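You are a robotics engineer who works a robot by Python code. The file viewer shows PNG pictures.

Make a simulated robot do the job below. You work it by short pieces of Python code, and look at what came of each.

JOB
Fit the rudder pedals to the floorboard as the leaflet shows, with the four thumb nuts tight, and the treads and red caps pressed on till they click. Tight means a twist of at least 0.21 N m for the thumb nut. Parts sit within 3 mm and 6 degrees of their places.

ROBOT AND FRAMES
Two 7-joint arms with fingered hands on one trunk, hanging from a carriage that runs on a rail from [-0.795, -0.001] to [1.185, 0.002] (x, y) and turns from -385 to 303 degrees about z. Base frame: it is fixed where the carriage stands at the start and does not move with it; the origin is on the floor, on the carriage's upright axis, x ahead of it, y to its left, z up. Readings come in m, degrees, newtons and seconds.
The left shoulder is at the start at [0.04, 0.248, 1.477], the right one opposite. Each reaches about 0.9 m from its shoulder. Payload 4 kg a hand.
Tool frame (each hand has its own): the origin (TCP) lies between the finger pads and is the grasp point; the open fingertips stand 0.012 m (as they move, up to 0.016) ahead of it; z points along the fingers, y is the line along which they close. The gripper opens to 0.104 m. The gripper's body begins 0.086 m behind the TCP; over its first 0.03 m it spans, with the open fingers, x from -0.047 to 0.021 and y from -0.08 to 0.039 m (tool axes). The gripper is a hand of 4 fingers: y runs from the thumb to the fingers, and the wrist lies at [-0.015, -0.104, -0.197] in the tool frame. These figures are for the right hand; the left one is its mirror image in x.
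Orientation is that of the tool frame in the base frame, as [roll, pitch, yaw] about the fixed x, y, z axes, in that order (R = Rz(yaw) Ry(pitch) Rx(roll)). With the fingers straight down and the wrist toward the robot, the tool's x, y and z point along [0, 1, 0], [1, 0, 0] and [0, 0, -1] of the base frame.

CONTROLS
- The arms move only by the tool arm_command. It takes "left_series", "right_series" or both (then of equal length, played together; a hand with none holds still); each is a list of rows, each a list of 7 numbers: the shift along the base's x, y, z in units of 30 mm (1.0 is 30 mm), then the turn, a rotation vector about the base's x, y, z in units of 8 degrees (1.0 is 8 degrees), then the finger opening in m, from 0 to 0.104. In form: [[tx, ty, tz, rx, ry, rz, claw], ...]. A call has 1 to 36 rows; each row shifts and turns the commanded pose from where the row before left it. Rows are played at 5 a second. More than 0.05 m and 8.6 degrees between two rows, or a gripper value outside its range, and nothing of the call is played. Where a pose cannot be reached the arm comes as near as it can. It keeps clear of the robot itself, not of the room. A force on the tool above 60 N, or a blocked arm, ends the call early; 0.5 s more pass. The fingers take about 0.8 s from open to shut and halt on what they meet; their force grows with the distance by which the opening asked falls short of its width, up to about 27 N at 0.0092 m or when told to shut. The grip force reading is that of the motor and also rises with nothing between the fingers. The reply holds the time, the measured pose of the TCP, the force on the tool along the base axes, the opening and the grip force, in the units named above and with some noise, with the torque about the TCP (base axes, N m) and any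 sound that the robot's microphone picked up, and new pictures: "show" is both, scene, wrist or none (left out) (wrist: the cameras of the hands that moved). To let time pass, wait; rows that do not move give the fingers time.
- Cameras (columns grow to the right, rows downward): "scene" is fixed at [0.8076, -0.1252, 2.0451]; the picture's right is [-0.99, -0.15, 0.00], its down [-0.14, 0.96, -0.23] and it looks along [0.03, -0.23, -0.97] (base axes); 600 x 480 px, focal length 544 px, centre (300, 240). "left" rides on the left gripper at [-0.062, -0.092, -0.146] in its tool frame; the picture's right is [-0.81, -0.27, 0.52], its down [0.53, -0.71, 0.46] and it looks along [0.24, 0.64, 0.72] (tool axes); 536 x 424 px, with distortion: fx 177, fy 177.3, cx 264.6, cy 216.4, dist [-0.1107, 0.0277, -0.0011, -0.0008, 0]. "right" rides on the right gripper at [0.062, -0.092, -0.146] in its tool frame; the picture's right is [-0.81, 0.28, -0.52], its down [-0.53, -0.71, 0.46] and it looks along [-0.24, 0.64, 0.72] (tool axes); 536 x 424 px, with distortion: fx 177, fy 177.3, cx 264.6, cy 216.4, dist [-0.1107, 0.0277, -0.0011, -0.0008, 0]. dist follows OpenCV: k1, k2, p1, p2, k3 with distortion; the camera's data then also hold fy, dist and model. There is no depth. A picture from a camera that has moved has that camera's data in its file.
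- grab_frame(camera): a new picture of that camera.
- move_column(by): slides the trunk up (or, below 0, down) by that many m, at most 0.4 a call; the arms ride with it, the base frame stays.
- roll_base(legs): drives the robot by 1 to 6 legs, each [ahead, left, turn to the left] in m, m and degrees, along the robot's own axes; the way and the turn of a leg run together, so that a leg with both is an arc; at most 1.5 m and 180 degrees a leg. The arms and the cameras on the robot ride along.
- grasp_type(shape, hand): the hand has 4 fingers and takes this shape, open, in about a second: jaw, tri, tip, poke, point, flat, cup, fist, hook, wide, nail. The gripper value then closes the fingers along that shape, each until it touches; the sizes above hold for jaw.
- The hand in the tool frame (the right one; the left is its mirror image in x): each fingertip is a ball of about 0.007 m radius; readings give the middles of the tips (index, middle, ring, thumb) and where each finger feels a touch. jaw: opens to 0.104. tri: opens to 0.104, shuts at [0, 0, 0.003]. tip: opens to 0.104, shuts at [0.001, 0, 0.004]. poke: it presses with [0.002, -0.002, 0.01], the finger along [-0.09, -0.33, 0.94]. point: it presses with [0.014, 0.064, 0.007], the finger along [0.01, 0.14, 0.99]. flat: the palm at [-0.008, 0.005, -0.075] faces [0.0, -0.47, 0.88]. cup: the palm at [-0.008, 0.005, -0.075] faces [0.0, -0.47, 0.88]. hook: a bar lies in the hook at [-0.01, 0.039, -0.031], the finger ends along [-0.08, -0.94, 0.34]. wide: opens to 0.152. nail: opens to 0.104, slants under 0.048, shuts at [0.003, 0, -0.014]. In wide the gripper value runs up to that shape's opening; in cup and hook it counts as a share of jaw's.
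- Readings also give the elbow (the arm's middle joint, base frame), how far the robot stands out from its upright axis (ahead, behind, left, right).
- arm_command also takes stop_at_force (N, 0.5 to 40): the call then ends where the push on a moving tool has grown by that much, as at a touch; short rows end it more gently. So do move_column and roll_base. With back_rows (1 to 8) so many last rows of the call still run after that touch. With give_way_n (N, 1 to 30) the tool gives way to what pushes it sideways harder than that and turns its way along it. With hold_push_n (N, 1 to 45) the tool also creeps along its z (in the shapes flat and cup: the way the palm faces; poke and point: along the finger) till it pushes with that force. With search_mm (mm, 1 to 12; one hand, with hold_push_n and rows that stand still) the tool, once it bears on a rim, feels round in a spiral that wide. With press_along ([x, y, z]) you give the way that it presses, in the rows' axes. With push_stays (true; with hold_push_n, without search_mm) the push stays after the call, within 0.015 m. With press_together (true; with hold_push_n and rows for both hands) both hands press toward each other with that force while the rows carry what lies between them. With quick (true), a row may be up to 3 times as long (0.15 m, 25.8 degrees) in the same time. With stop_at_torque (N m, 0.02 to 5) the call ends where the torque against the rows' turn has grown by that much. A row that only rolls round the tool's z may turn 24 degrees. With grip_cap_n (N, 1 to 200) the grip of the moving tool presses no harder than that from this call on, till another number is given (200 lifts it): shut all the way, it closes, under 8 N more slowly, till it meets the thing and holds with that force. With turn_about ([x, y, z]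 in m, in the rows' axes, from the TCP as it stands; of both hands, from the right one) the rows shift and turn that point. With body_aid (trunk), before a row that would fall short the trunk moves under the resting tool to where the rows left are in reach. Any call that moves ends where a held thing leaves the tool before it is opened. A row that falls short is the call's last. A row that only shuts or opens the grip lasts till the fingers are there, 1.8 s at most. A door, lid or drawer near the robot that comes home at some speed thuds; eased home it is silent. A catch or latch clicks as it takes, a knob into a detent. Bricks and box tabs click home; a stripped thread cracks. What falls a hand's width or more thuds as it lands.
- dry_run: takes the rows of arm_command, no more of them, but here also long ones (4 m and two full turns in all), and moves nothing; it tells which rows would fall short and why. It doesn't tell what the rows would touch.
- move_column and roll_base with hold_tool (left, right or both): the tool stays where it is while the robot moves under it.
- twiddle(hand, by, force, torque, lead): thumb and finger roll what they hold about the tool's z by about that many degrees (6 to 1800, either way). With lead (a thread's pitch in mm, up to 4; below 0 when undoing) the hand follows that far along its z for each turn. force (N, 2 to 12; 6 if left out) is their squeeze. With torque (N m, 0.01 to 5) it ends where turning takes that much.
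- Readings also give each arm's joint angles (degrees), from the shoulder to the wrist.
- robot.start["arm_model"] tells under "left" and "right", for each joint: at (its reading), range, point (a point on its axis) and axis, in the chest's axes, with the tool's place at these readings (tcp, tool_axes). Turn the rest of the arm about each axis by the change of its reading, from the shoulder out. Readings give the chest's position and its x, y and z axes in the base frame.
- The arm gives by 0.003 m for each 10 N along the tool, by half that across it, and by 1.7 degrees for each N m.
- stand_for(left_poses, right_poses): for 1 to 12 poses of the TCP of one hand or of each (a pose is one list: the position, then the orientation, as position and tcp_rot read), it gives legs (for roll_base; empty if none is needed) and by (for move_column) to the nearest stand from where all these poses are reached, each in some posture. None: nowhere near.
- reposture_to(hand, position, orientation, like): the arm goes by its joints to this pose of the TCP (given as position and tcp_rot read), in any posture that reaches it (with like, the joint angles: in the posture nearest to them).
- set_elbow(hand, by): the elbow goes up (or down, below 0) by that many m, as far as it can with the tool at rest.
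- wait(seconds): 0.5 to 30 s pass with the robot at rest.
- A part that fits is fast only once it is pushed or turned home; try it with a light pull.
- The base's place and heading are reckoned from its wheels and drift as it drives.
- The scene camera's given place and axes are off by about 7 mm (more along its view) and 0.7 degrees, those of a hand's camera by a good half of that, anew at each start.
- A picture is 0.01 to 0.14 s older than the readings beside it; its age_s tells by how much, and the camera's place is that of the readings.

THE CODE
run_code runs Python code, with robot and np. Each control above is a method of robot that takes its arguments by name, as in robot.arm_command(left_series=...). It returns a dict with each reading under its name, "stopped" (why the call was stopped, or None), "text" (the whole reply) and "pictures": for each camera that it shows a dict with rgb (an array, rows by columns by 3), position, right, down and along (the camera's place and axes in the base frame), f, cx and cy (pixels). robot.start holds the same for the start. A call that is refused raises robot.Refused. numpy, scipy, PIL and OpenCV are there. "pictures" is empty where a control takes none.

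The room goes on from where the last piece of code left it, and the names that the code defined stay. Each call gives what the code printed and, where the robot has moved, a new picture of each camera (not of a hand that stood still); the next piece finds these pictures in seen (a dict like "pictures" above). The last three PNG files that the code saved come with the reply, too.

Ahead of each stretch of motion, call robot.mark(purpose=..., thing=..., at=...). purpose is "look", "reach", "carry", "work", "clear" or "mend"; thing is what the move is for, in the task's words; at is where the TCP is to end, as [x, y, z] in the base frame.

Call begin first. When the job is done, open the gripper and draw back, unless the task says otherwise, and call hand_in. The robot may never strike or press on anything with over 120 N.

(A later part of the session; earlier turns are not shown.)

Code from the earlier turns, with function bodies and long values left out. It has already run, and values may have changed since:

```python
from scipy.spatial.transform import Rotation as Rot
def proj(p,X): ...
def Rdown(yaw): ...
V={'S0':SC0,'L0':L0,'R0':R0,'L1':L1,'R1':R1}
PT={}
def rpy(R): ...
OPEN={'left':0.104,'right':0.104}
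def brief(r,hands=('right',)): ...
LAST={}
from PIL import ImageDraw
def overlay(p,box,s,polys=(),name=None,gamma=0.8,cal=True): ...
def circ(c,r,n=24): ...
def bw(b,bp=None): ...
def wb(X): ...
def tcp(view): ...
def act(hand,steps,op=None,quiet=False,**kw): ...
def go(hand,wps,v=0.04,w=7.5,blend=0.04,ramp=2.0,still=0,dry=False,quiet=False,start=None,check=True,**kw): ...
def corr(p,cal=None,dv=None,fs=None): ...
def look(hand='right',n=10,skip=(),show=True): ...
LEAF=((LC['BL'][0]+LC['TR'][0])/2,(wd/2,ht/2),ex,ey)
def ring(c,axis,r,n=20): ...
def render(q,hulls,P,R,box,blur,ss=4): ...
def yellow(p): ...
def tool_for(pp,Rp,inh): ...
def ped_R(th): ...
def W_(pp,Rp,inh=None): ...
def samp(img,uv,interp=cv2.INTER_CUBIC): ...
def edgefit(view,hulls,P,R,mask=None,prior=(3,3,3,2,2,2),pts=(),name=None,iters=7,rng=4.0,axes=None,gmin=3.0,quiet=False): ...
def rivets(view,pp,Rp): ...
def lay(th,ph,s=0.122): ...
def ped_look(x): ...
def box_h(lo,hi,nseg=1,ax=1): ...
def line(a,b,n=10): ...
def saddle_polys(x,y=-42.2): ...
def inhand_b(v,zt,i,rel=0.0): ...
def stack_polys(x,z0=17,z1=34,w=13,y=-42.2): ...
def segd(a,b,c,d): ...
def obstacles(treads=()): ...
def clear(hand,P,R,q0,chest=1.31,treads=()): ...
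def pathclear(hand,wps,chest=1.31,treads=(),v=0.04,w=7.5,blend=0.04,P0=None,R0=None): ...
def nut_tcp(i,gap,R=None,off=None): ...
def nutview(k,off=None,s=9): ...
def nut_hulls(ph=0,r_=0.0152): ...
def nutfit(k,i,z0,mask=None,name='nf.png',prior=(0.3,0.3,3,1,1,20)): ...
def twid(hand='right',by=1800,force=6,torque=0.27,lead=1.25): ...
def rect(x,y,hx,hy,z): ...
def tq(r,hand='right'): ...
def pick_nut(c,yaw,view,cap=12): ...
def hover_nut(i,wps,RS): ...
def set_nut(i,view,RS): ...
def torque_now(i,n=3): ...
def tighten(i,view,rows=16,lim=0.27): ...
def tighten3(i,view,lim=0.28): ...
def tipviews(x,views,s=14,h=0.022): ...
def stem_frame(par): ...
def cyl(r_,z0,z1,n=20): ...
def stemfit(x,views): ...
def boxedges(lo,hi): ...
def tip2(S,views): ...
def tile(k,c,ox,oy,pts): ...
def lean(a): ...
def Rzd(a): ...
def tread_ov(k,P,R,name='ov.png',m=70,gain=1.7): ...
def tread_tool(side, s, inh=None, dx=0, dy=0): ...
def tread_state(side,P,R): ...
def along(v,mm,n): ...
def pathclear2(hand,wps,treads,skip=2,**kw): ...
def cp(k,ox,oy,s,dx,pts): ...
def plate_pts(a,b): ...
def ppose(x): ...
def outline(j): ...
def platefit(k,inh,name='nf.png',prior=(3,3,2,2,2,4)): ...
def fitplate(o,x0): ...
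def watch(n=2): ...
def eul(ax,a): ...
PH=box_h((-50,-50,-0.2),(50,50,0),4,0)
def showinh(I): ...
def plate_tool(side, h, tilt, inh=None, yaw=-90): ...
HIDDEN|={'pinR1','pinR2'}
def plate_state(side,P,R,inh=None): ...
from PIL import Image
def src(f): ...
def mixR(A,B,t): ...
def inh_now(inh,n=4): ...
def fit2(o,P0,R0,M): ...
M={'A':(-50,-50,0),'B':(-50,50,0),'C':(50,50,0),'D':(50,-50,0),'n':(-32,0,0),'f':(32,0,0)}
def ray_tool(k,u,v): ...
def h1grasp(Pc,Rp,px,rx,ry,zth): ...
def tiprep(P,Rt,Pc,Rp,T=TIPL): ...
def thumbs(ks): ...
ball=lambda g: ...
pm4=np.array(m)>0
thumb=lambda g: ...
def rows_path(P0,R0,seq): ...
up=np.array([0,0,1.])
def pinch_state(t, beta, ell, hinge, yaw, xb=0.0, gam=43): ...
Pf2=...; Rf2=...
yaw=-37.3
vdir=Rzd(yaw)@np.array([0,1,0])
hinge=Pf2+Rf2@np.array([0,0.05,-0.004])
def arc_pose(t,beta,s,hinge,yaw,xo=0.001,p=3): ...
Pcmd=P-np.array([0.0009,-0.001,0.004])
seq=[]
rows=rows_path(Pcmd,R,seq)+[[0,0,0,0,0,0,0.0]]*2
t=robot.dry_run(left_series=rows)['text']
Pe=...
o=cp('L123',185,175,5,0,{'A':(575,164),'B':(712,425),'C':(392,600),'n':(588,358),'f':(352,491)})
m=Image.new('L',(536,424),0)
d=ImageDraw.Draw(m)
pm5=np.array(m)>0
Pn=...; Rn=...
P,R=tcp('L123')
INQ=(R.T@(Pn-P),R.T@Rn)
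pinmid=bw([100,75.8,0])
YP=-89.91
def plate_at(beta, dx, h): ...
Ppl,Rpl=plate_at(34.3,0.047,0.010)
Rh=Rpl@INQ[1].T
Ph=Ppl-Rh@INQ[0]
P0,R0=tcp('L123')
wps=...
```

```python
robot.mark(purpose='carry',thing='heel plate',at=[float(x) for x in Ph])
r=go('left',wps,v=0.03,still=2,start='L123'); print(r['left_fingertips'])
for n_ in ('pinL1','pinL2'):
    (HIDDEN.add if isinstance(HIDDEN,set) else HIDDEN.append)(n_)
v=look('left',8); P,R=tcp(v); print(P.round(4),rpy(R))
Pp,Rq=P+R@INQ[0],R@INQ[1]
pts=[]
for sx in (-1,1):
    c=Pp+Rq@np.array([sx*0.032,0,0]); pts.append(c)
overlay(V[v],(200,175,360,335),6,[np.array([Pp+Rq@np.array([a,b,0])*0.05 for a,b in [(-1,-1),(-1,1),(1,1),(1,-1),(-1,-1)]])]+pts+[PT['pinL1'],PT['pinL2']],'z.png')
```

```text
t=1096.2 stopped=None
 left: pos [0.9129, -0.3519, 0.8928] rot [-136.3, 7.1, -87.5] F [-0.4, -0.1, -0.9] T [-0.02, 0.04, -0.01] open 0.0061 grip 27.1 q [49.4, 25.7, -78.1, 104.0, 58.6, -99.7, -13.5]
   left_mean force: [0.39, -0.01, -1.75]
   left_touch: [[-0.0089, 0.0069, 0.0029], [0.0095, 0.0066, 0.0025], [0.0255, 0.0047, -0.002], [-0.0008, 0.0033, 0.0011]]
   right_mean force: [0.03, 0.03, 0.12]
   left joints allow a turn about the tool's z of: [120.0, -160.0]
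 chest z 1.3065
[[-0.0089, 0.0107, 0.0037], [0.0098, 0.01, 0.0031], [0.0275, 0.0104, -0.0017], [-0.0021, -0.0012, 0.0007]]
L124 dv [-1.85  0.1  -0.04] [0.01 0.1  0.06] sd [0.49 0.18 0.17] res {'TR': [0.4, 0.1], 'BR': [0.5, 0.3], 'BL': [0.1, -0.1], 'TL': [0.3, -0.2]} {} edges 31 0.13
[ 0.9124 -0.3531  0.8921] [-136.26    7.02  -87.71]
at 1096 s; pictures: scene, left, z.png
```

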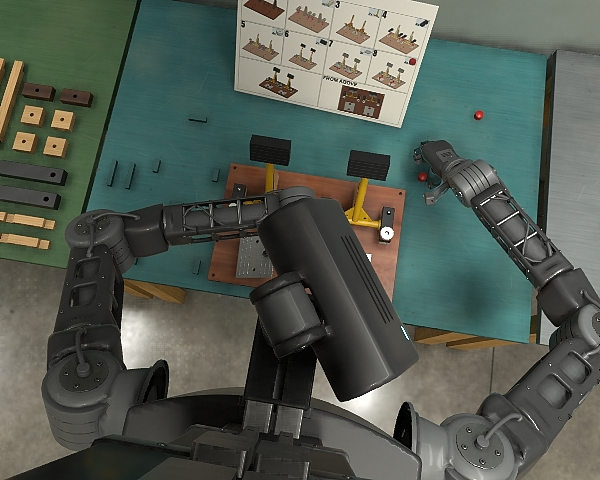

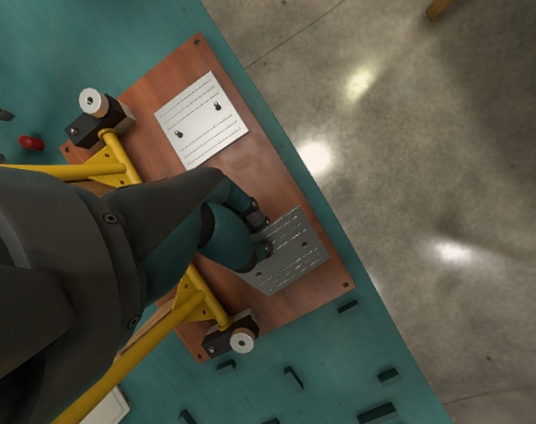

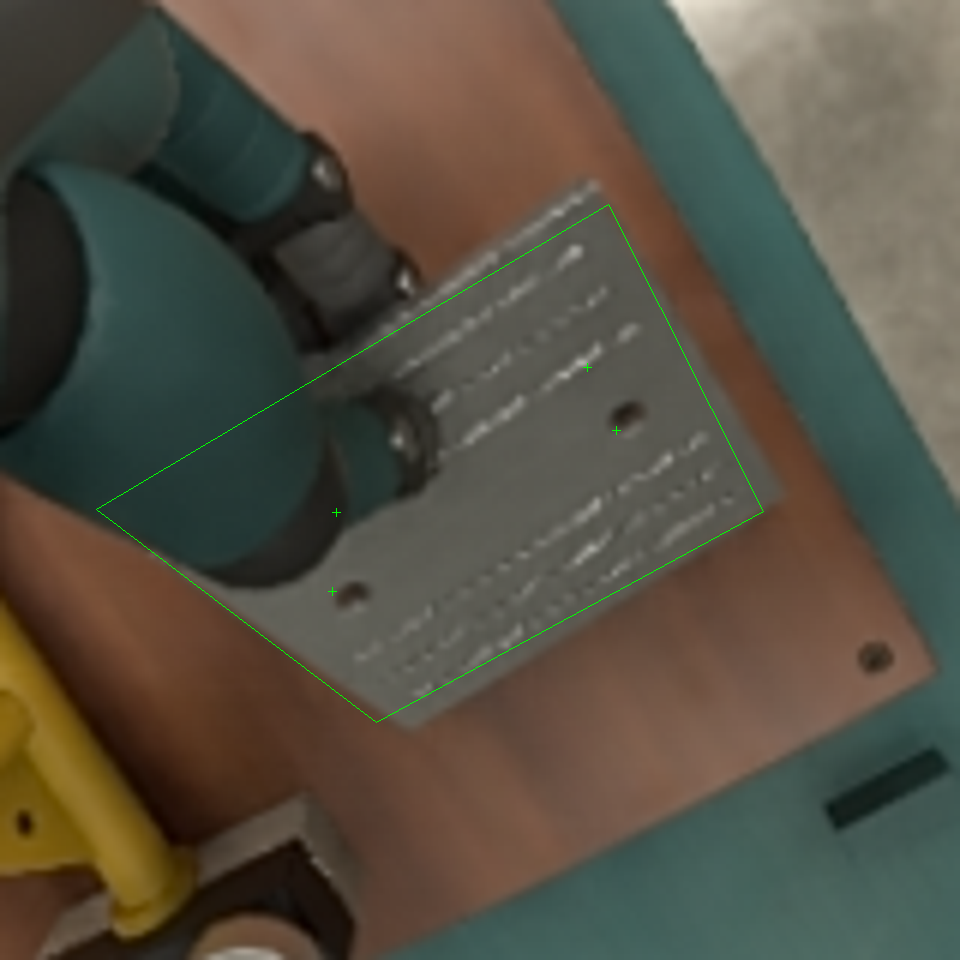

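```python
def pinchfit(v,Pp,Rq,mask,holes=None,prior=(3,3,3,3,3,3),rng=2.5):
    pts=[]
    for sx,uv0 in zip((-1,1),holes or (None,None)):
        if uv0 is not None: pts.append((np.array([sx*0.032,0,0]),np.array(uv0)))
    Pn,Rn=edgefit(v,PH,Pp,Rq,mask,prior,pts,name='nf.png',rng=rng,axes=Rq); P,R=tcp(v)
    print('plate',wb(Pn).round(1),rpy(Rn),'TCP in plate',(Rn.T@(P-Pn)*1000).round(1),'rel',Rot.from_matrix(Rdown(0).T@R.T@Rn).as_rotvec(degrees=True).round(1))
    print('corner undersides',{k:wb(Pn+Rn@(np.array(M[k])/1000-[0,0,0.004])).round(1).tolist() for k in 'ABCD'})
    inh=(R.T@(Pn-P),R.T@Rn); o=plate_state('L',P,R,inh); return Pn,Rn,inh,o
o=cp('L124',200,175,6,0,{'A':(597,186),'B':(783,496),'C':(410,731),'n':(626,416),'f':(351,595)})
Pn,Rn=fit2(o,Pp,Rq,M); print(Pn.round(4),rpy(Rn))
Pn,Rn,INQ2,oo=pinchfit('L124',Pn,Rn,pm5,[o[3][2],o[4][2]],prior=(1.5,)*6,rng=1.5)
```

```text
[-0.07 -0.07  0.11 -0.12 -0.28  0.01 -0.06  0.21  0.29 -0.04]
[ 0.9389 -0.3485  0.869 ] [-32.47  -0.18 -86.43]
fit [-0.27 -1.87  1.42  0.24  0.23  0.33] sd [0.08 0.33 0.27 0.14 0.21 0.19] mad 0.06 bias 0.01 n 163
plate [106.7  77.9  40.6] [-32.24   0.2  -86.28] TCP in plate [  3.2 -33.1   3.9] rel [-76.   -7.2   2.3]
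corner undersides {'A': [59.2, 124.9, 64.0], 'B': [143.6, 130.4, 10.7], 'C': [149.9, 30.6, 10.3], 'D': [65.5, 25.1, 63.7]}
holes (underside) vs pins, mm [[2.5, 1.9, 37.3], [6.6, 2.0, 37.1]] plate rpy [-32.24   0.2  -86.28]
at 1096 s; pictures: nf.png
```

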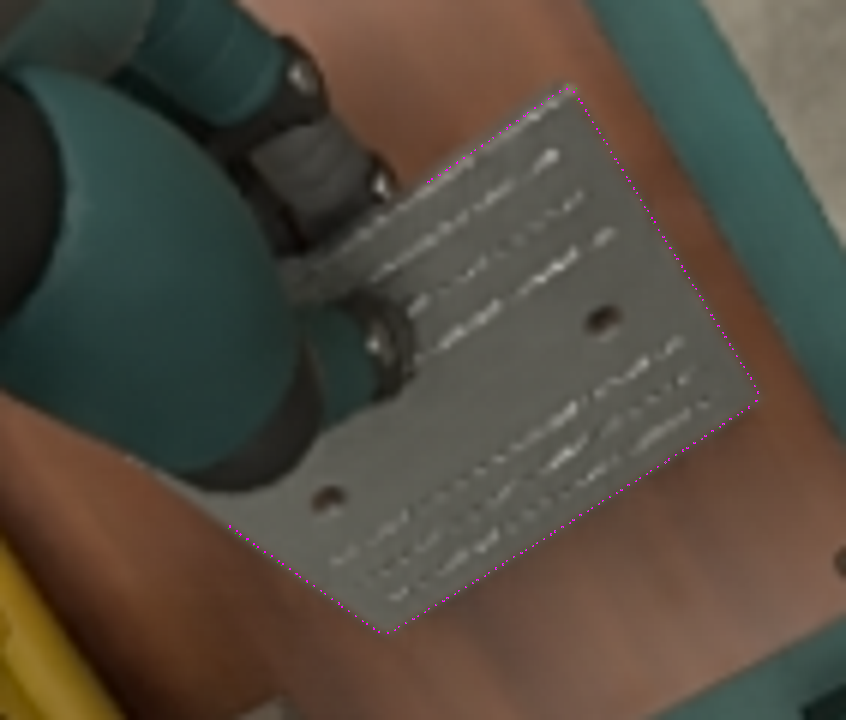

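```python
P,R=tcp('L124')
piv_pl=np.array([0.0032,-0.0335,-0.002]); piv_tool=R.T@(Pn+Rn@piv_pl-P); print(piv_tool*1000)
Ppl,Rpl=plate_at(32.3,0.0467,0.002)
Rh=Rpl@INQ2[1].T; P1=Ppl-Rh@INQ2[0]
def tool_for(beta,dx,h,Rh,piv_pl,piv_tool):
    Ppl,Rpl=plate_at(beta,dx,h); return Ppl+Rpl@piv_pl-Rh@piv_tool
P2=tool_for(27,0.0467,0,Rh,piv_pl,piv_tool); P3=tool_for(21.5,0.0467,0,Rh,piv_pl,piv_tool); print(P1.round(4),P2.round(4),P3.round(4),rpy(Rh))
robot.mark(purpose='carry',thing='heel plate',at=[float(x) for x in P3])
r=go('left',[(P1,Rh,None),(P2,Rh,None),(P3,Rh,None)],v=0.004,w=2,blend=0.002,still=2,start='L124',stop_at_force=8); print(r['left_fingertips'])
v=look('left',8); P,R=tcp(v); print(P.round(4),rpy(R),'err',((P-P3)*1000).round(1))
Pe,Re=plate_at(22.5,0.0467,0)
overlay(V[v],(200,175,360,335),6,[np.array([Pe+Re@np.array([a,b,0])*0.05 for a,b in [(-1,-1),(-1,1),(1,1),(1,-1),(-1,-1)]])]+[Pe+Re@np.array([sx*0.032,0,0]) for sx in (-1,1)],'z.png')
```

```text
[0.6981 5.7814 1.0438]
[ 0.912  -0.3535  0.8837] [ 0.9081 -0.3535  0.8751] [ 0.9046 -0.3535  0.8679] [-136.32    6.82  -91.35]
t=1098.6 stopped=None
 left: pos [0.9054, -0.3541, 0.8679] rot [-136.1, 7.0, -91.3] F [0.0, -0.4, 0.9] T [0.08, -0.15, -0.03] open 0.006 grip 27.1 q [48.6, 23.8, -80.3, 100.8, 56.5, -97.5, -17.1]
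   left_mean force: [0.05, 0.26, 0.58]
   left_touch: [[-0.004, 0.0083, 0.0015], [0.0103, 0.0054, 0.0011], [0.0264, 0.0054, -0.0018], [0.0012, 0.0031, 0.0011]]
   right_mean force: [0.14, -0.27, -0.1]
   left joints allow a turn about the tool's z of: [120.0, -150.0]
 chest z 1.3065
[[-0.0042, 0.0114, 0.004], [0.0108, 0.0099, 0.0035], [0.0284, 0.0103, 0.0], [-0.0002, -0.001, -0.0003]]
L125 dv [-1.3  -0.27 -0.05] [ 0.    0.08 -0.03] sd [0.44 0.15 0.13] res {'BR': [0.8, 0.3], 'BL': [0.1, -0.2], 'TL': [0.2, -0.3]} {} edges 33 0.12
[ 0.905  -0.3538  0.8685] [-136.1     7.09  -91.16] err [ 0.4 -0.3  0.6]
at 1099 s; pictures: scene, left, z.png
```

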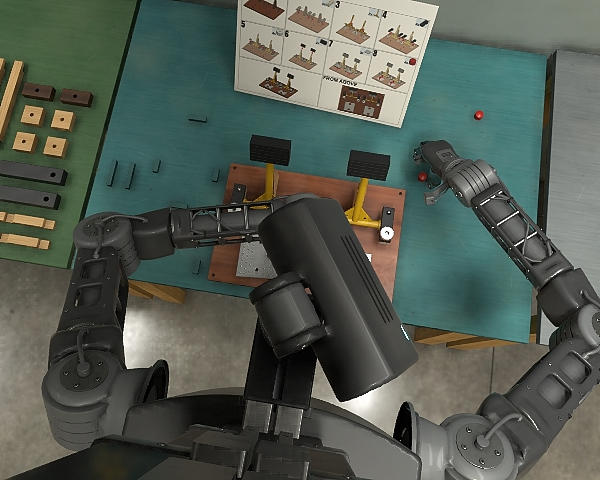

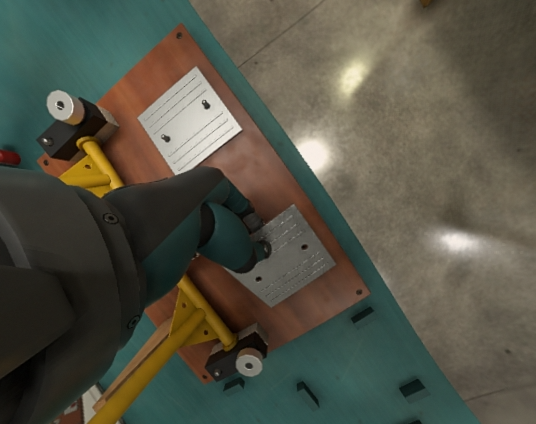

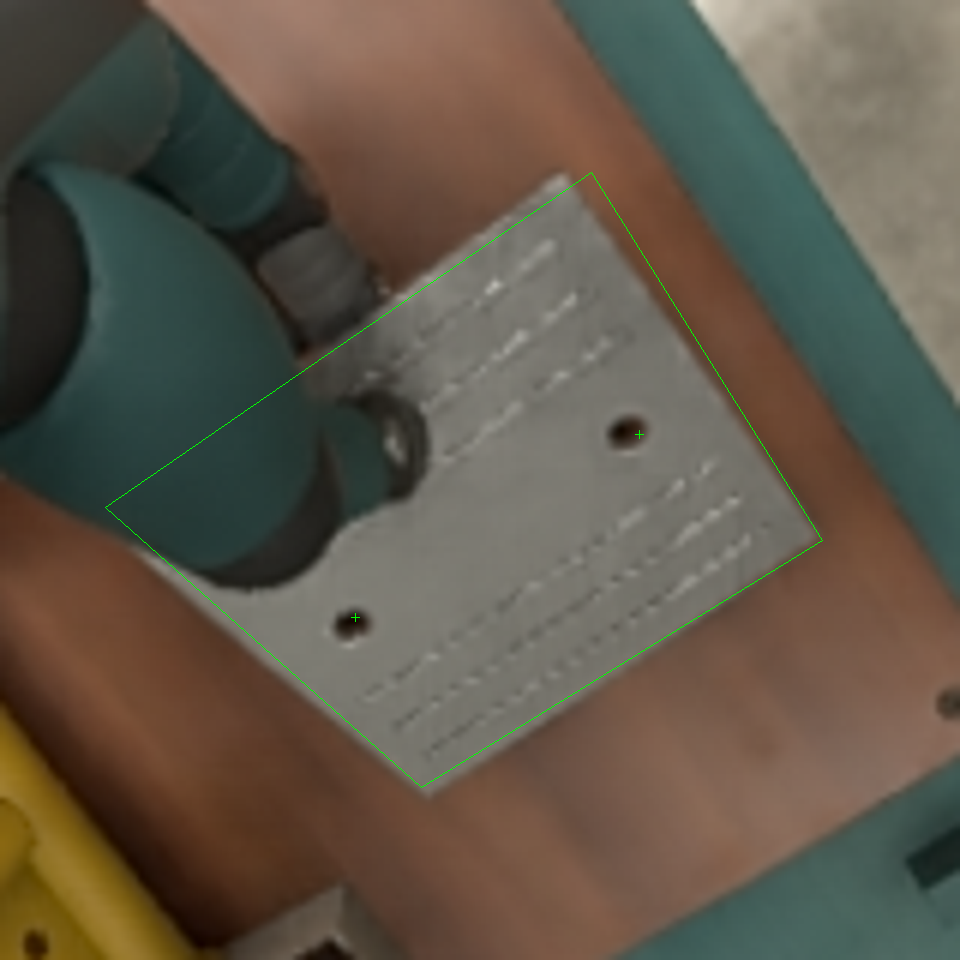

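```python
o=cp('L125',200,175,6,0,{'A':(566,177),'B':(817,540),'C':(427,798),'n':(626,432),'f':(351,625)})
Pn,Rn=fit2(o,Pe,Re,M); print(Pn.round(4),rpy(Rn))
Pn,Rn,INQ3,oo=pinchfit('L125',Pn,Rn,pm5,[o[3][2],o[4][2]],prior=(1.5,)*6,rng=1.5)
# check of the calibration on the other plate's pins in the same picture
for n_ in ('pinR1','pinR2'): print(n_,proj(corr(V['L125']),PT[n_]).round(1))
overlay(V['L125'],(150,85,225,155),12,[PT['pinR1']+[0,0,0.0015],PT['pinR2']+[0,0,0.0015]]+[circ(np.array([*PT[n_][:2],0.8346]),0.00375) for n_ in ('pinR1','pinR2')],'z.png')
```

```text
[-0.13 -0.24 -0.04 -0.14 -0.19 -0.    0.07  0.48  0.28 -0.09]
[ 0.934  -0.3524  0.851 ] [-20.45  -0.37 -88.12]
fit [-0.41 -1.77  1.99 -0.64  0.19  0.44] sd [0.1  0.29 0.34 0.17 0.2  0.12] mad 0.07 bias 0.05 n 179
plate [101.6  74.1  22.9] [-21.08  -0.04 -87.77] TCP in plate [  0.7 -31.6   3.9] rel [-65.1  -6.7   5. ]
corner undersides {'A': [51.7, 122.3, 37.1], 'B': [145.0, 125.7, 1.1], 'C': [148.7, 25.8, 1.2], 'D': [55.5, 22.3, 37.2]}
holes (underside) vs pins, mm [[-1.0, -1.8, 19.1], [1.4, -1.7, 19.2]] plate rpy [-21.08  -0.04 -87.77]
pinR1 [164.4 137.1]
pinR2 [205.1 102.9]
at 1099 s; pictures: nf.png, z.png
```

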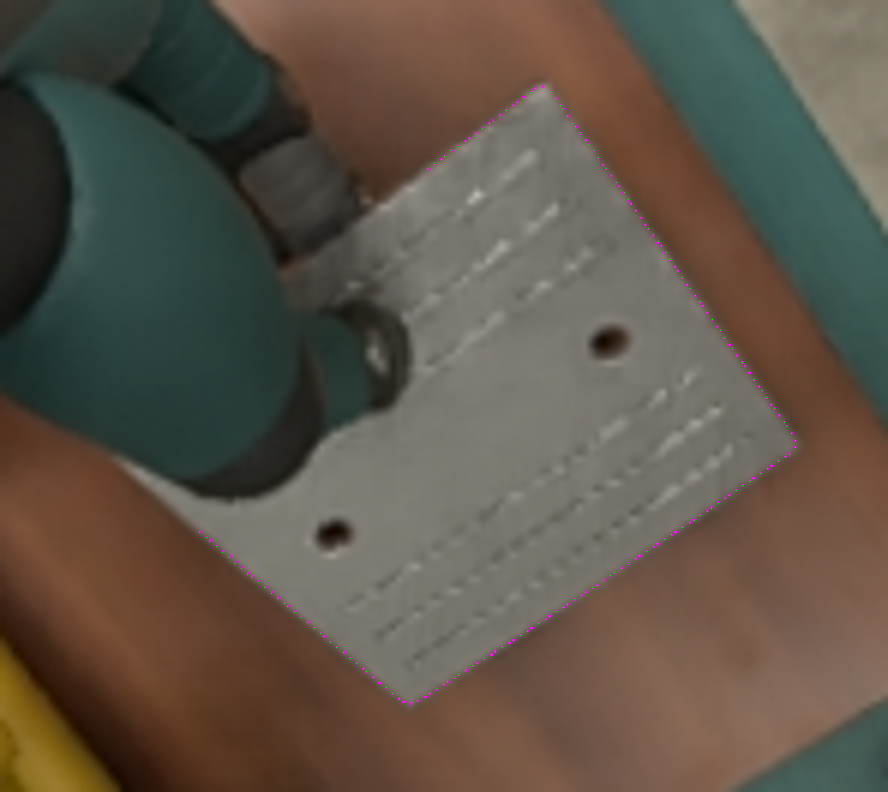

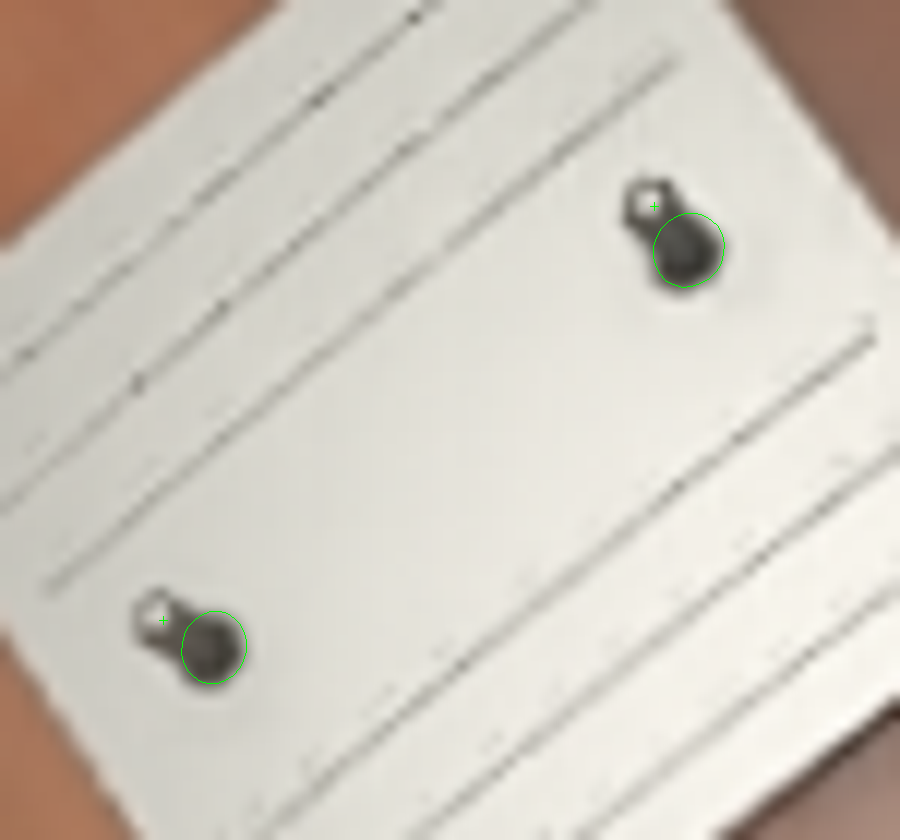

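```python
P,R=tcp('L125')
robot.mark(purpose='carry',thing='heel plate',at=[float(x) for x in P+[-0.0011,0.003,-0.004]])
r=act('left',[(-0.3,1.2,-0.5,0,0,-0.9),(-0.4,1.2,-1.5,0,0,-0.9),(-0.4,0.7,-1.8,0,0,-0.5),(0,0,0),(0,0,0)],stop_at_force=5); print(r['left_fingertips'])
v=look('left',8); P,R=tcp(v); print(P.round(4),rpy(R))
def holes_px(v,Pe,Re):
    out=[]
    for sx in (-1,1):
        uv=proj(corr(V[v]),Pe+Re@np.array([sx*0.032,0,0])); g=np.asarray(V[v]['rgb'],float).mean(2)
        for it in range(3):
            x0,y0=int(uv[0]),int(uv[1]); sub=g[y0-6:y0+7,x0-6:x0+7]; yy,xx=np.mgrid[y0-6:y0+7,x0-6:x0+7]+0.5
            rr=np.hypot(xx-uv[0],yy-uv[1]); bg=np.median(sub[(rr>4.5)&(rr<6.5)]); w=np.clip((bg-sub)/bg-0.08,0,0.35)*(rr<5)
            uv=np.array([(w*xx).sum(),(w*yy).sum()])/w.sum()
        out.append(uv)
    return out
Pe,Re=plate_at(18.3,0.0475,0.0005); hp=holes_px(v,Pe,Re); print(hp)
Pn,Rn,INQ4,oo=pinchfit(v,Pe,Re,pm5,hp,prior=(2,2,1,1.5,1,2),rng=2)
overlay(V[v],(245,230,325,295),12,[Pn+Rn@np.array([sx*0.032,0,0]) for sx in (-1,1)]+[circ(PT[n_]+[0,0,0.002],0.003) for n_ in ('pinL1','pinL2')],'z.png')
```

```text
t=1100.1 stopped=None
 left: pos [0.9034, -0.3511, 0.8642] rot [-135.9, 7.1, -93.5] F [-1.0, 0.3, 2.0] T [0.04, -0.16, 0.0] open 0.0064 grip 27.1 q [48.6, 23.5, -81.3, 101.0, 55.9, -97.3, -18.5]
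   left_mean force: [-0.64, -0.19, 2.13]
   left_touch: [[-0.0044, 0.0079, 0.0024], [0.0094, 0.0064, 0.0013], [0.0264, 0.006, -0.0023], [0.0012, 0.0031, 0.0017]]
   right_mean force: [-0.3, -0.12, -0.32]
   left joints allow a turn about the tool's z of: [120.0, -80.0]
 chest z 1.3065
[[-0.0042, 0.0114, 0.004], [0.0107, 0.0103, 0.003], [0.0249, 0.01, -0.0007], [-0.0002, -0.001, -0.0003]]
L126 dv [-0.88 -0.19 -0.01] [0.   0.1  0.01] sd [0.42 0.15 0.13] res {'BR': [0.7, 0.4], 'BL': [-0.0, -0.2], 'TL': [0.2, -0.2]} {} edges 32 0.14
[ 0.9031 -0.3512  0.8653] [-135.99    7.04  -93.63]
[array([305.0504, 247.2386]), array([259.26, 279.76])]
fit [-0.21 -1.14  0.42 -0.48 -0.08  0.11] sd [0.11 0.23 0.33 0.17 0.19 0.13] mad 0.06 bias 0.02 n 182
plate [100.3  76.   20.8] [-18.78  -0.04 -89.78] TCP in plate [  1.  -31.6   4. ] rel [-62.9  -6.4   5.6]
corner undersides {'A': [51.6, 125.9, 33.0], 'B': [146.3, 126.1, 0.8], 'C': [146.5, 26.1, 0.9], 'D': [51.8, 25.9, 33.1]}
holes (underside) vs pins, mm [[-1.0, 0.2, 16.9], [-0.9, 0.2, 17.0]] plate rpy [-18.78  -0.04 -89.78]
at 1100 s; pictures: scene, nf.png, z.png
```

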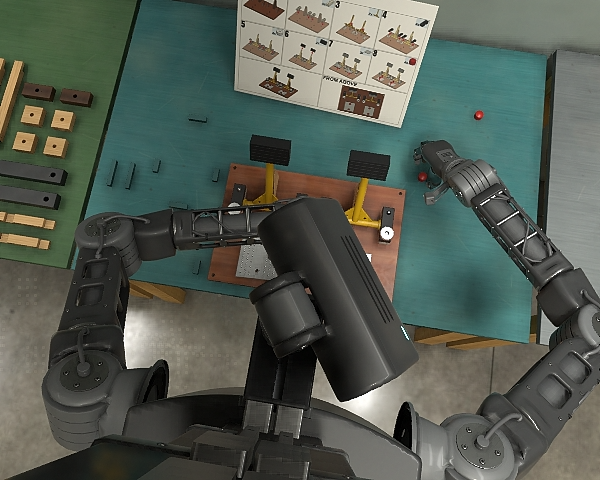

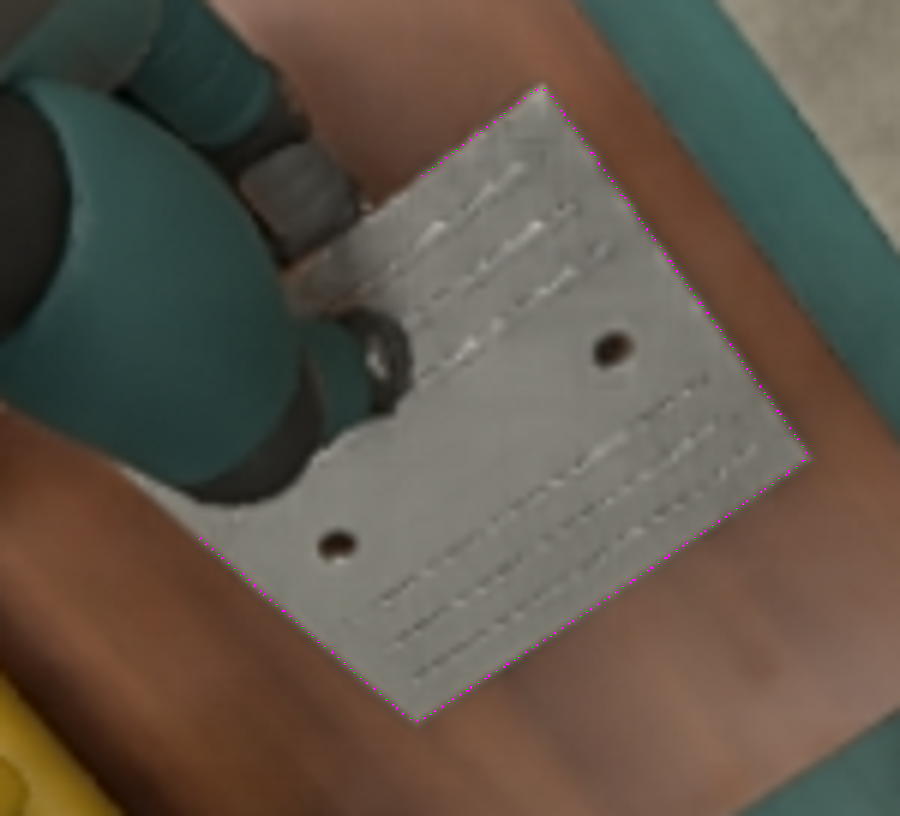

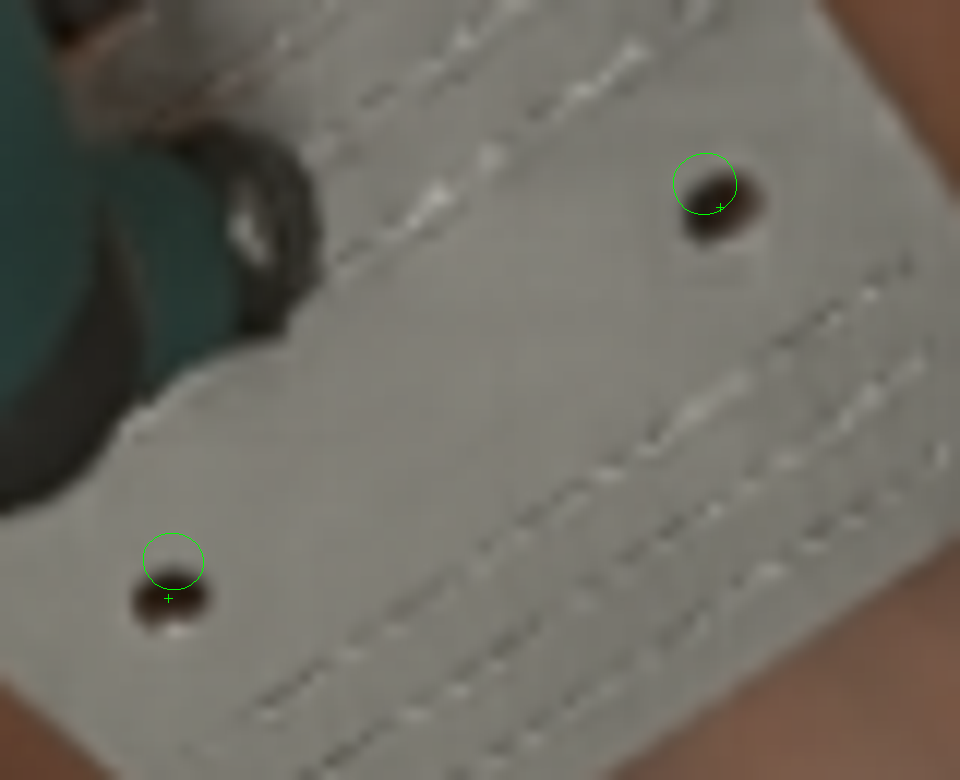

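```python
P,R=tcp('L126')
robot.mark(purpose='carry',thing='heel plate',at=[float(x) for x in P+[-0.0007,0,-0.013]])
r=act('left',[(-0.05,0,-1.5)]+[(-0.12,0,-2.3)]*5+[(0,0,0),(0,0,0)],stop_at_force=7); print(r['left_fingertips'])
v=look('left',8); P,R=tcp(v); print(P.round(4),rpy(R))
Pe,Re=plate_at(11.5,0.0487,0.0005)
Pn,Rn,INQ5,oo=pinchfit(v,Pe,Re,pm5,None,prior=(2,2,1,2,1,2),rng=2.5)
overlay(V[v],(245,230,325,295),12,[],'z.png')
```

```text
t=1101.9 stopped=None
 left: pos [0.9008, -0.351, 0.8547] rot [-135.3, 6.8, -93.4] F [-2.5, 0.5, 8.4] T [-0.12, -0.59, 0.06] open 0.006 grip 27.0 q [48.1, 22.6, -82.1, 99.4, 54.7, -96.7, -18.6]
   left_mean force: [-2.23, 0.23, 8.07]
   left_touch: [[-0.0081, 0.0174, -0.011], [0.0092, 0.0056, 0.0013], [0.0273, 0.0055, -0.0022], [0.0024, 0.0003, 0.005]]
   right_mean force: [-0.25, -0.07, 0.59]
   left joints allow a turn about the tool's z of: [120.0, -80.0]
 chest z 1.3065
[[-0.0053, 0.0123, 0.0039], [0.0107, 0.0103, 0.003], [0.0265, 0.0094, 0.0005], [-0.0012, -0.0019, 0.0007]]
L127 dv [-1.54  0.5  -0.4 ] [0.01 0.18 0.01] sd [0.55 0.15 0.13] res {'BR': [0.5, 0.2], 'BL': [0.0, -0.1], 'TL': [0.2, -0.5]} {} edges 31 0.11
[ 0.9018 -0.3513  0.8548] [-135.37    6.73  -93.44]
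fit [-0.35 -0.16  0.16 -0.05  0.17 -0.74] sd [0.08 0.21 0.29 0.19 0.26 0.13] mad 0.07 bias -0.02 n 196
plate [100.4  76.1  14.6] [-11.55   0.02 -90.67] TCP in plate [  1.7 -31.2   3.4] rel [-56.3  -5.9   4.8]
corner undersides {'A': [51.3, 126.8, 20.7], 'B': [149.2, 125.5, 0.7], 'C': [147.9, 25.5, 0.6], 'D': [49.9, 26.8, 20.6]}
holes (underside) vs pins, mm [[0.0, 0.4, 10.7], [-0.8, 0.4, 10.6]] plate rpy [-11.55   0.02 -90.67]
at 1102 s; pictures: scene, left, nf.png, z.png
```

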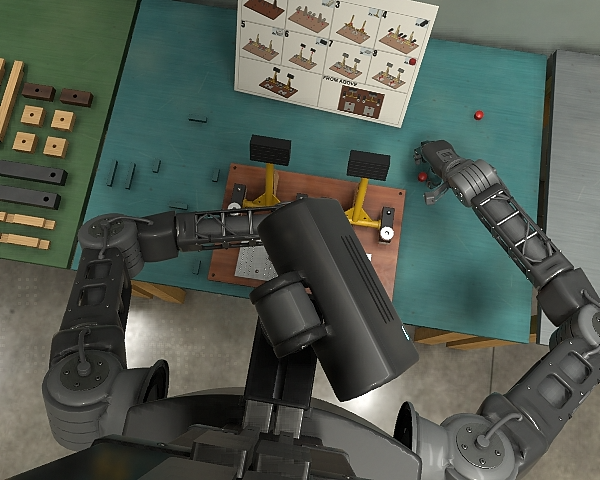

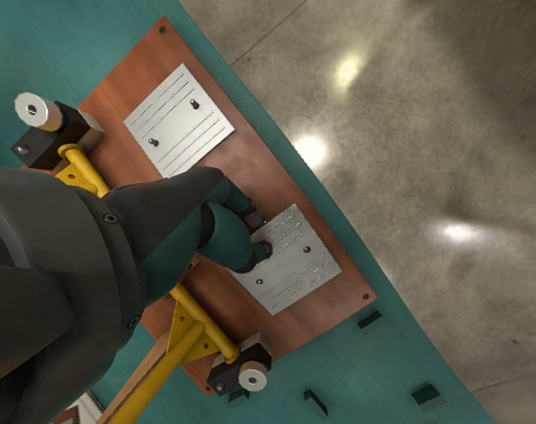

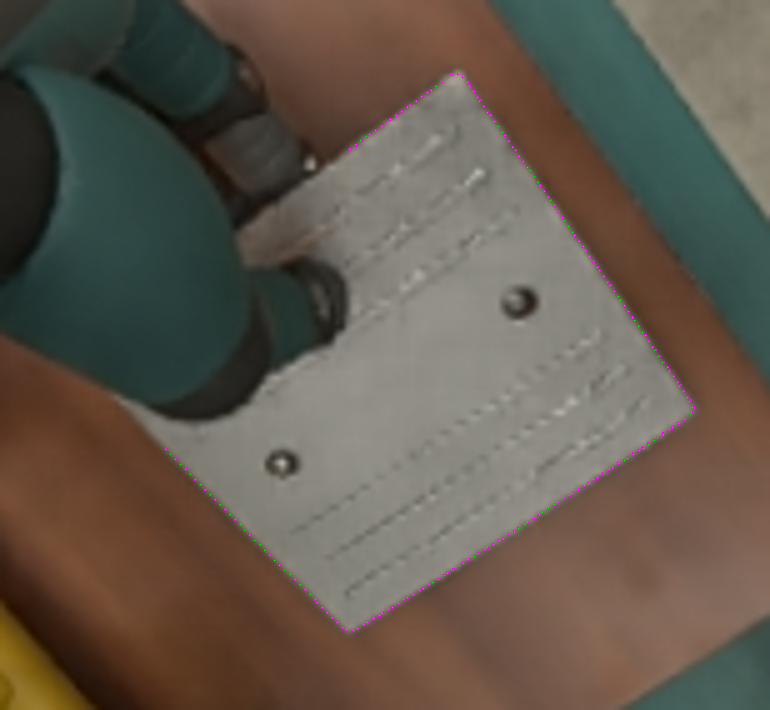

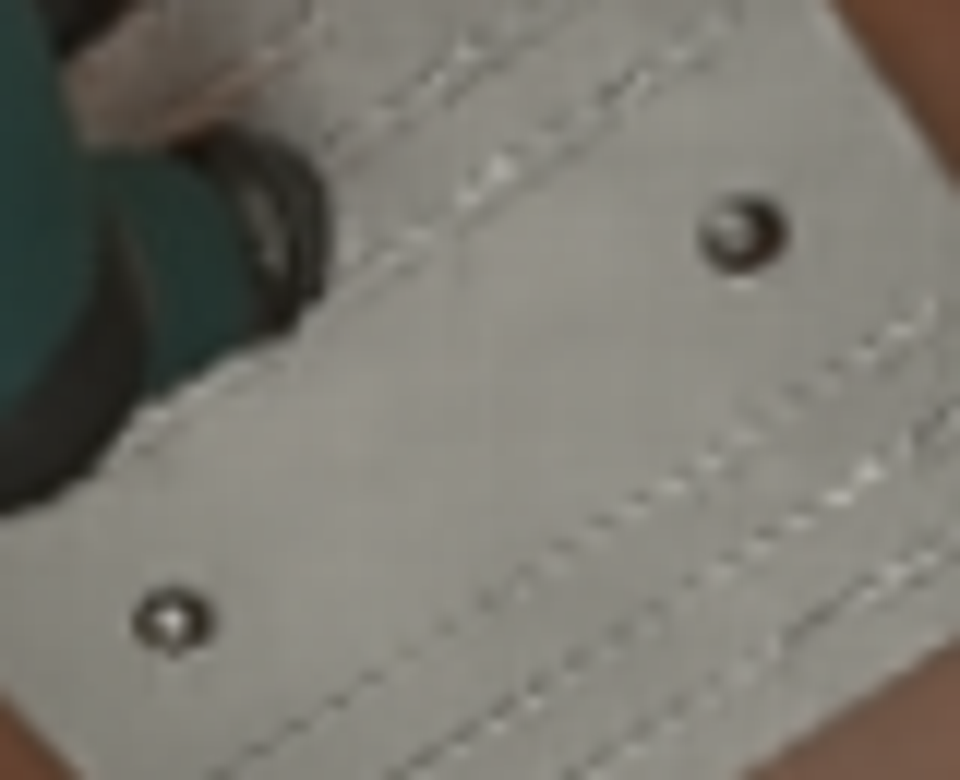

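```python
P,R=tcp('L127')
robot.mark(purpose='clear',thing='heel plate',at=[float(x) for x in P+[-0.034,0,0]])
rows=[[0,0,3.2/30,0,0,0,0.010],[0,0,0.8/30,0,0,0,0.018]]+[[dx/30,0,0,0,0,0,0.018] for dx in (-2,-4,-5,-5,-5,-5,-5,-3)]+[[0,0,0,0,0,0,0.018]]
r=robot.arm_command(left_series=rows); OPEN['left']=0.018; LAST['r']=r; brief(r,('left',)); print(r['left_fingertips'])
v=look('left',8); P,R=tcp(v); print(P.round(4),rpy(R))
Pe,Re=plate_at(0,0.05,0.0)
Pn,Rn,_,oo=pinchfit(v,Pe,Re,pm4|pm5,None,prior=(2,2,2,3,2,2),rng=2.5)
overlay(V[v],(230,215,370,355),7,[],'z.png')
```

```text
t=1105.0 stopped=None
 left: pos [0.8698, -0.3495, 0.8584] rot [-136.5, 6.9, -93.5] F [3.2, 0.4, 6.9] T [-0.01, 0.1, 0.01] open 0.0184 grip 0.0 q [49.0, 18.1, -82.6, 96.3, 55.4, -96.2, -17.3]
   left_touch: [-, [0.012, 0.036, -0.0013], -, -]
   left joints allow a turn about the tool's z of: [100.0, -80.0]
 chest z 1.3066
[[-0.0065, 0.0161, 0.0039], [0.0109, 0.0162, 0.0043], [0.0272, 0.0158, -0.0002], [0.0006, -0.0173, 0.0029]]
L128 dv [-0.79 -0.48  0.61] [0.01 0.03 0.02] sd [0.29 0.15 0.12] res {'BR': [0.5, 0.3], 'BL': [0.0, -0.3], 'TL': [0.4, -0.4]} {} edges 33 0.15
[ 0.8697 -0.3511  0.8577] [-136.41    6.81  -93.63]
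fit [ 0.42 -0.25  1.1  -0.25  0.15 -0.03] sd [0.07 0.12 0.2  0.21 0.26 0.12] mad 0.05 bias 0.0 n 214
plate [99.7 75.4  5.1] [ -0.25   0.15 -89.94] TCP in plate [  0.2 -61.5  21.7] rel [-44.  -5.   6.]
corner undersides {'A': [49.8, 125.4, 1.4], 'B': [149.8, 125.4, 1.0], 'C': [149.7, 25.4, 0.8], 'D': [49.7, 25.4, 1.2]}
holes (underside) vs pins, mm [[-0.3, -0.4, 1.2], [-0.3, -0.4, 1.0]] plate rpy [ -0.25   0.15 -89.94]
at 1105 s; pictures: scene, left, nf.png, z.png
```

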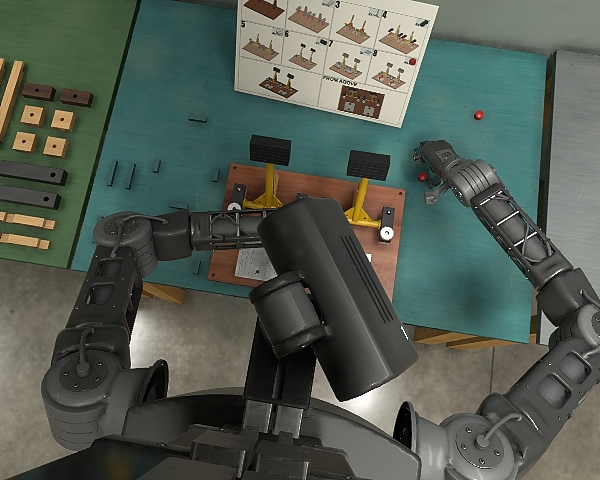

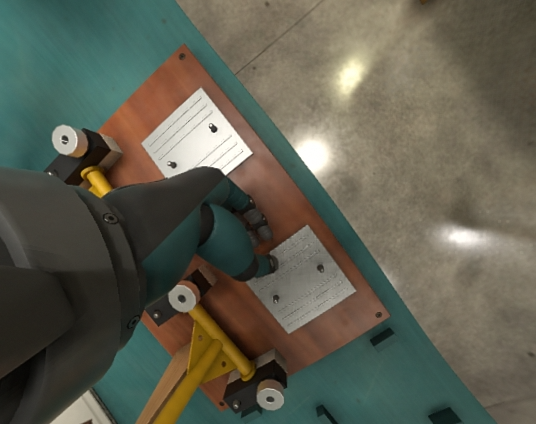

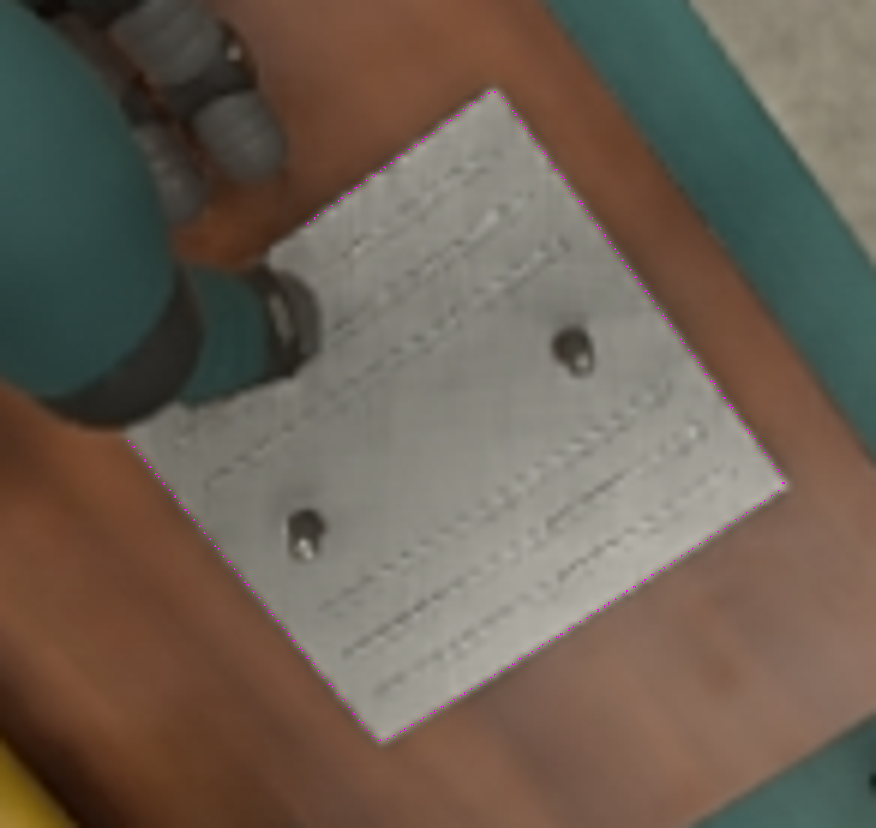

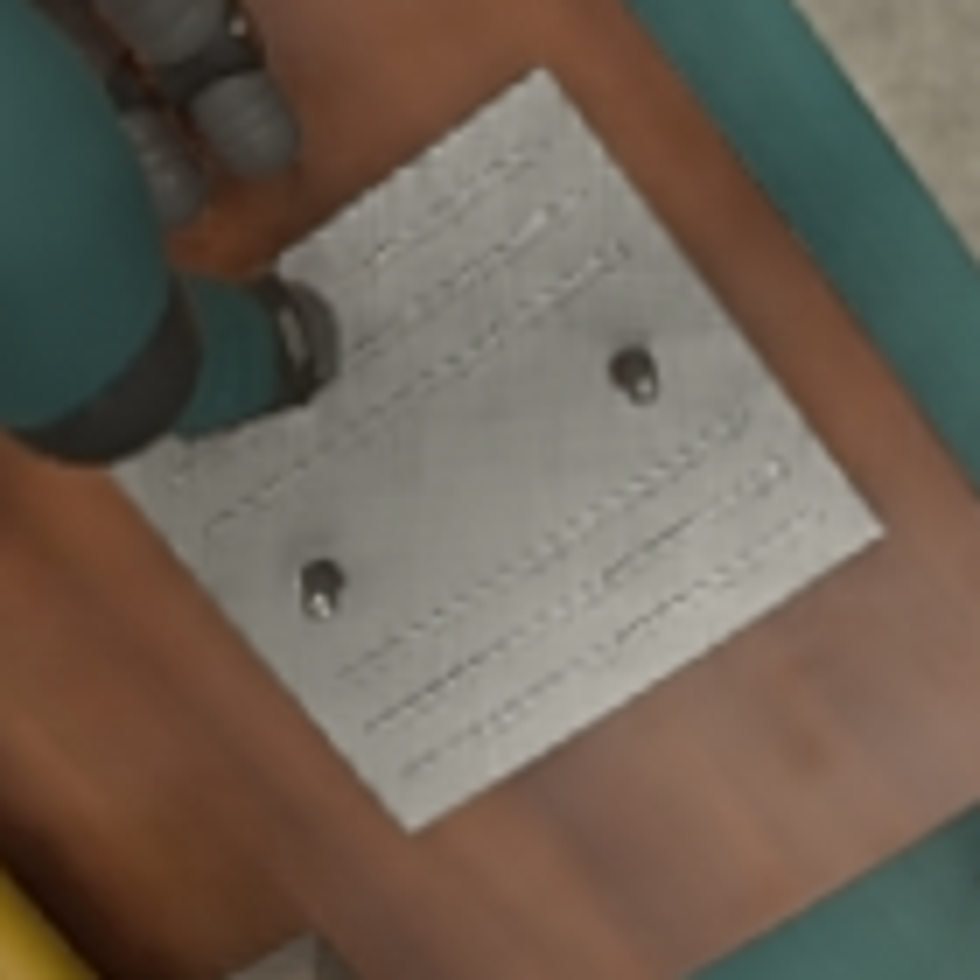

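```python
P0,R0=tcp('L128')
Rrest=Rzd(-75)@Rdown(0); Prest=np.array([1.16,-0.33,0.97])
wps=[(P0+[0.003,0,0.05],R0,None),(np.array([1.02,-0.335,0.95]),mixR(R0,Rrest,0.55),0.05),(Prest,Rrest,0.05)]
pathclear2('left',wps,('L','R'))
robot.mark(purpose='clear',thing='heel plate',at=[float(x) for x in Prest])
r=go('left',wps,still=1,start='L128')
v=look('left',6)
print(LEAF if not isinstance(LEAF,np.ndarray) else LEAF.shape)
I=overlay(V['L23'],(235,255,345,365),9,[],'z.png',gamma=1.2)
```

```text
['94 knuck/stemR j30', '100 neck/treadR j30', '105 neck/treadL j32', '103 neck/treadL j26', '110 neck/treadL j19', '119 knuck/treadL j14', '126 knuck/treadL j12', '144 knuck/treadL j12', '170 knuck/treadL j14', '194 knuck/treadL j17', '203 knuck/treadL j18']
t=1107.6 stopped=None
 left: pos [1.1605, -0.329, 0.9687] rot [-179.9, 0.2, -75.0] F [0.3, -0.4, 0.7] T [0.01, 0.05, 0.0] open 0.0489 grip 0.0 q [29.8, 99.6, -59.3, 125.1, 119.7, -40.7, -70.4]
   left joints allow a turn about the tool's z of: [160.0, -20.0]
 chest z 1.3066
L129 dv [-1.24  0.11  0.19] [-0.01  0.    0.01] sd [0.51 0.44 0.45] res {'BL': [-0.2, 0.0]} {} edges 0 0.0
(array([ 0.8561, -0.8169,  0.9533]), (np.float64(0.20992371370625423), np.float64(0.14982637447753203)), array([-0.9969,  0.0789,  0.0031]), array([ 0.0368,  0.4981, -0.8664]))
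at 1108 s; pictures: scene, left, z.png
```

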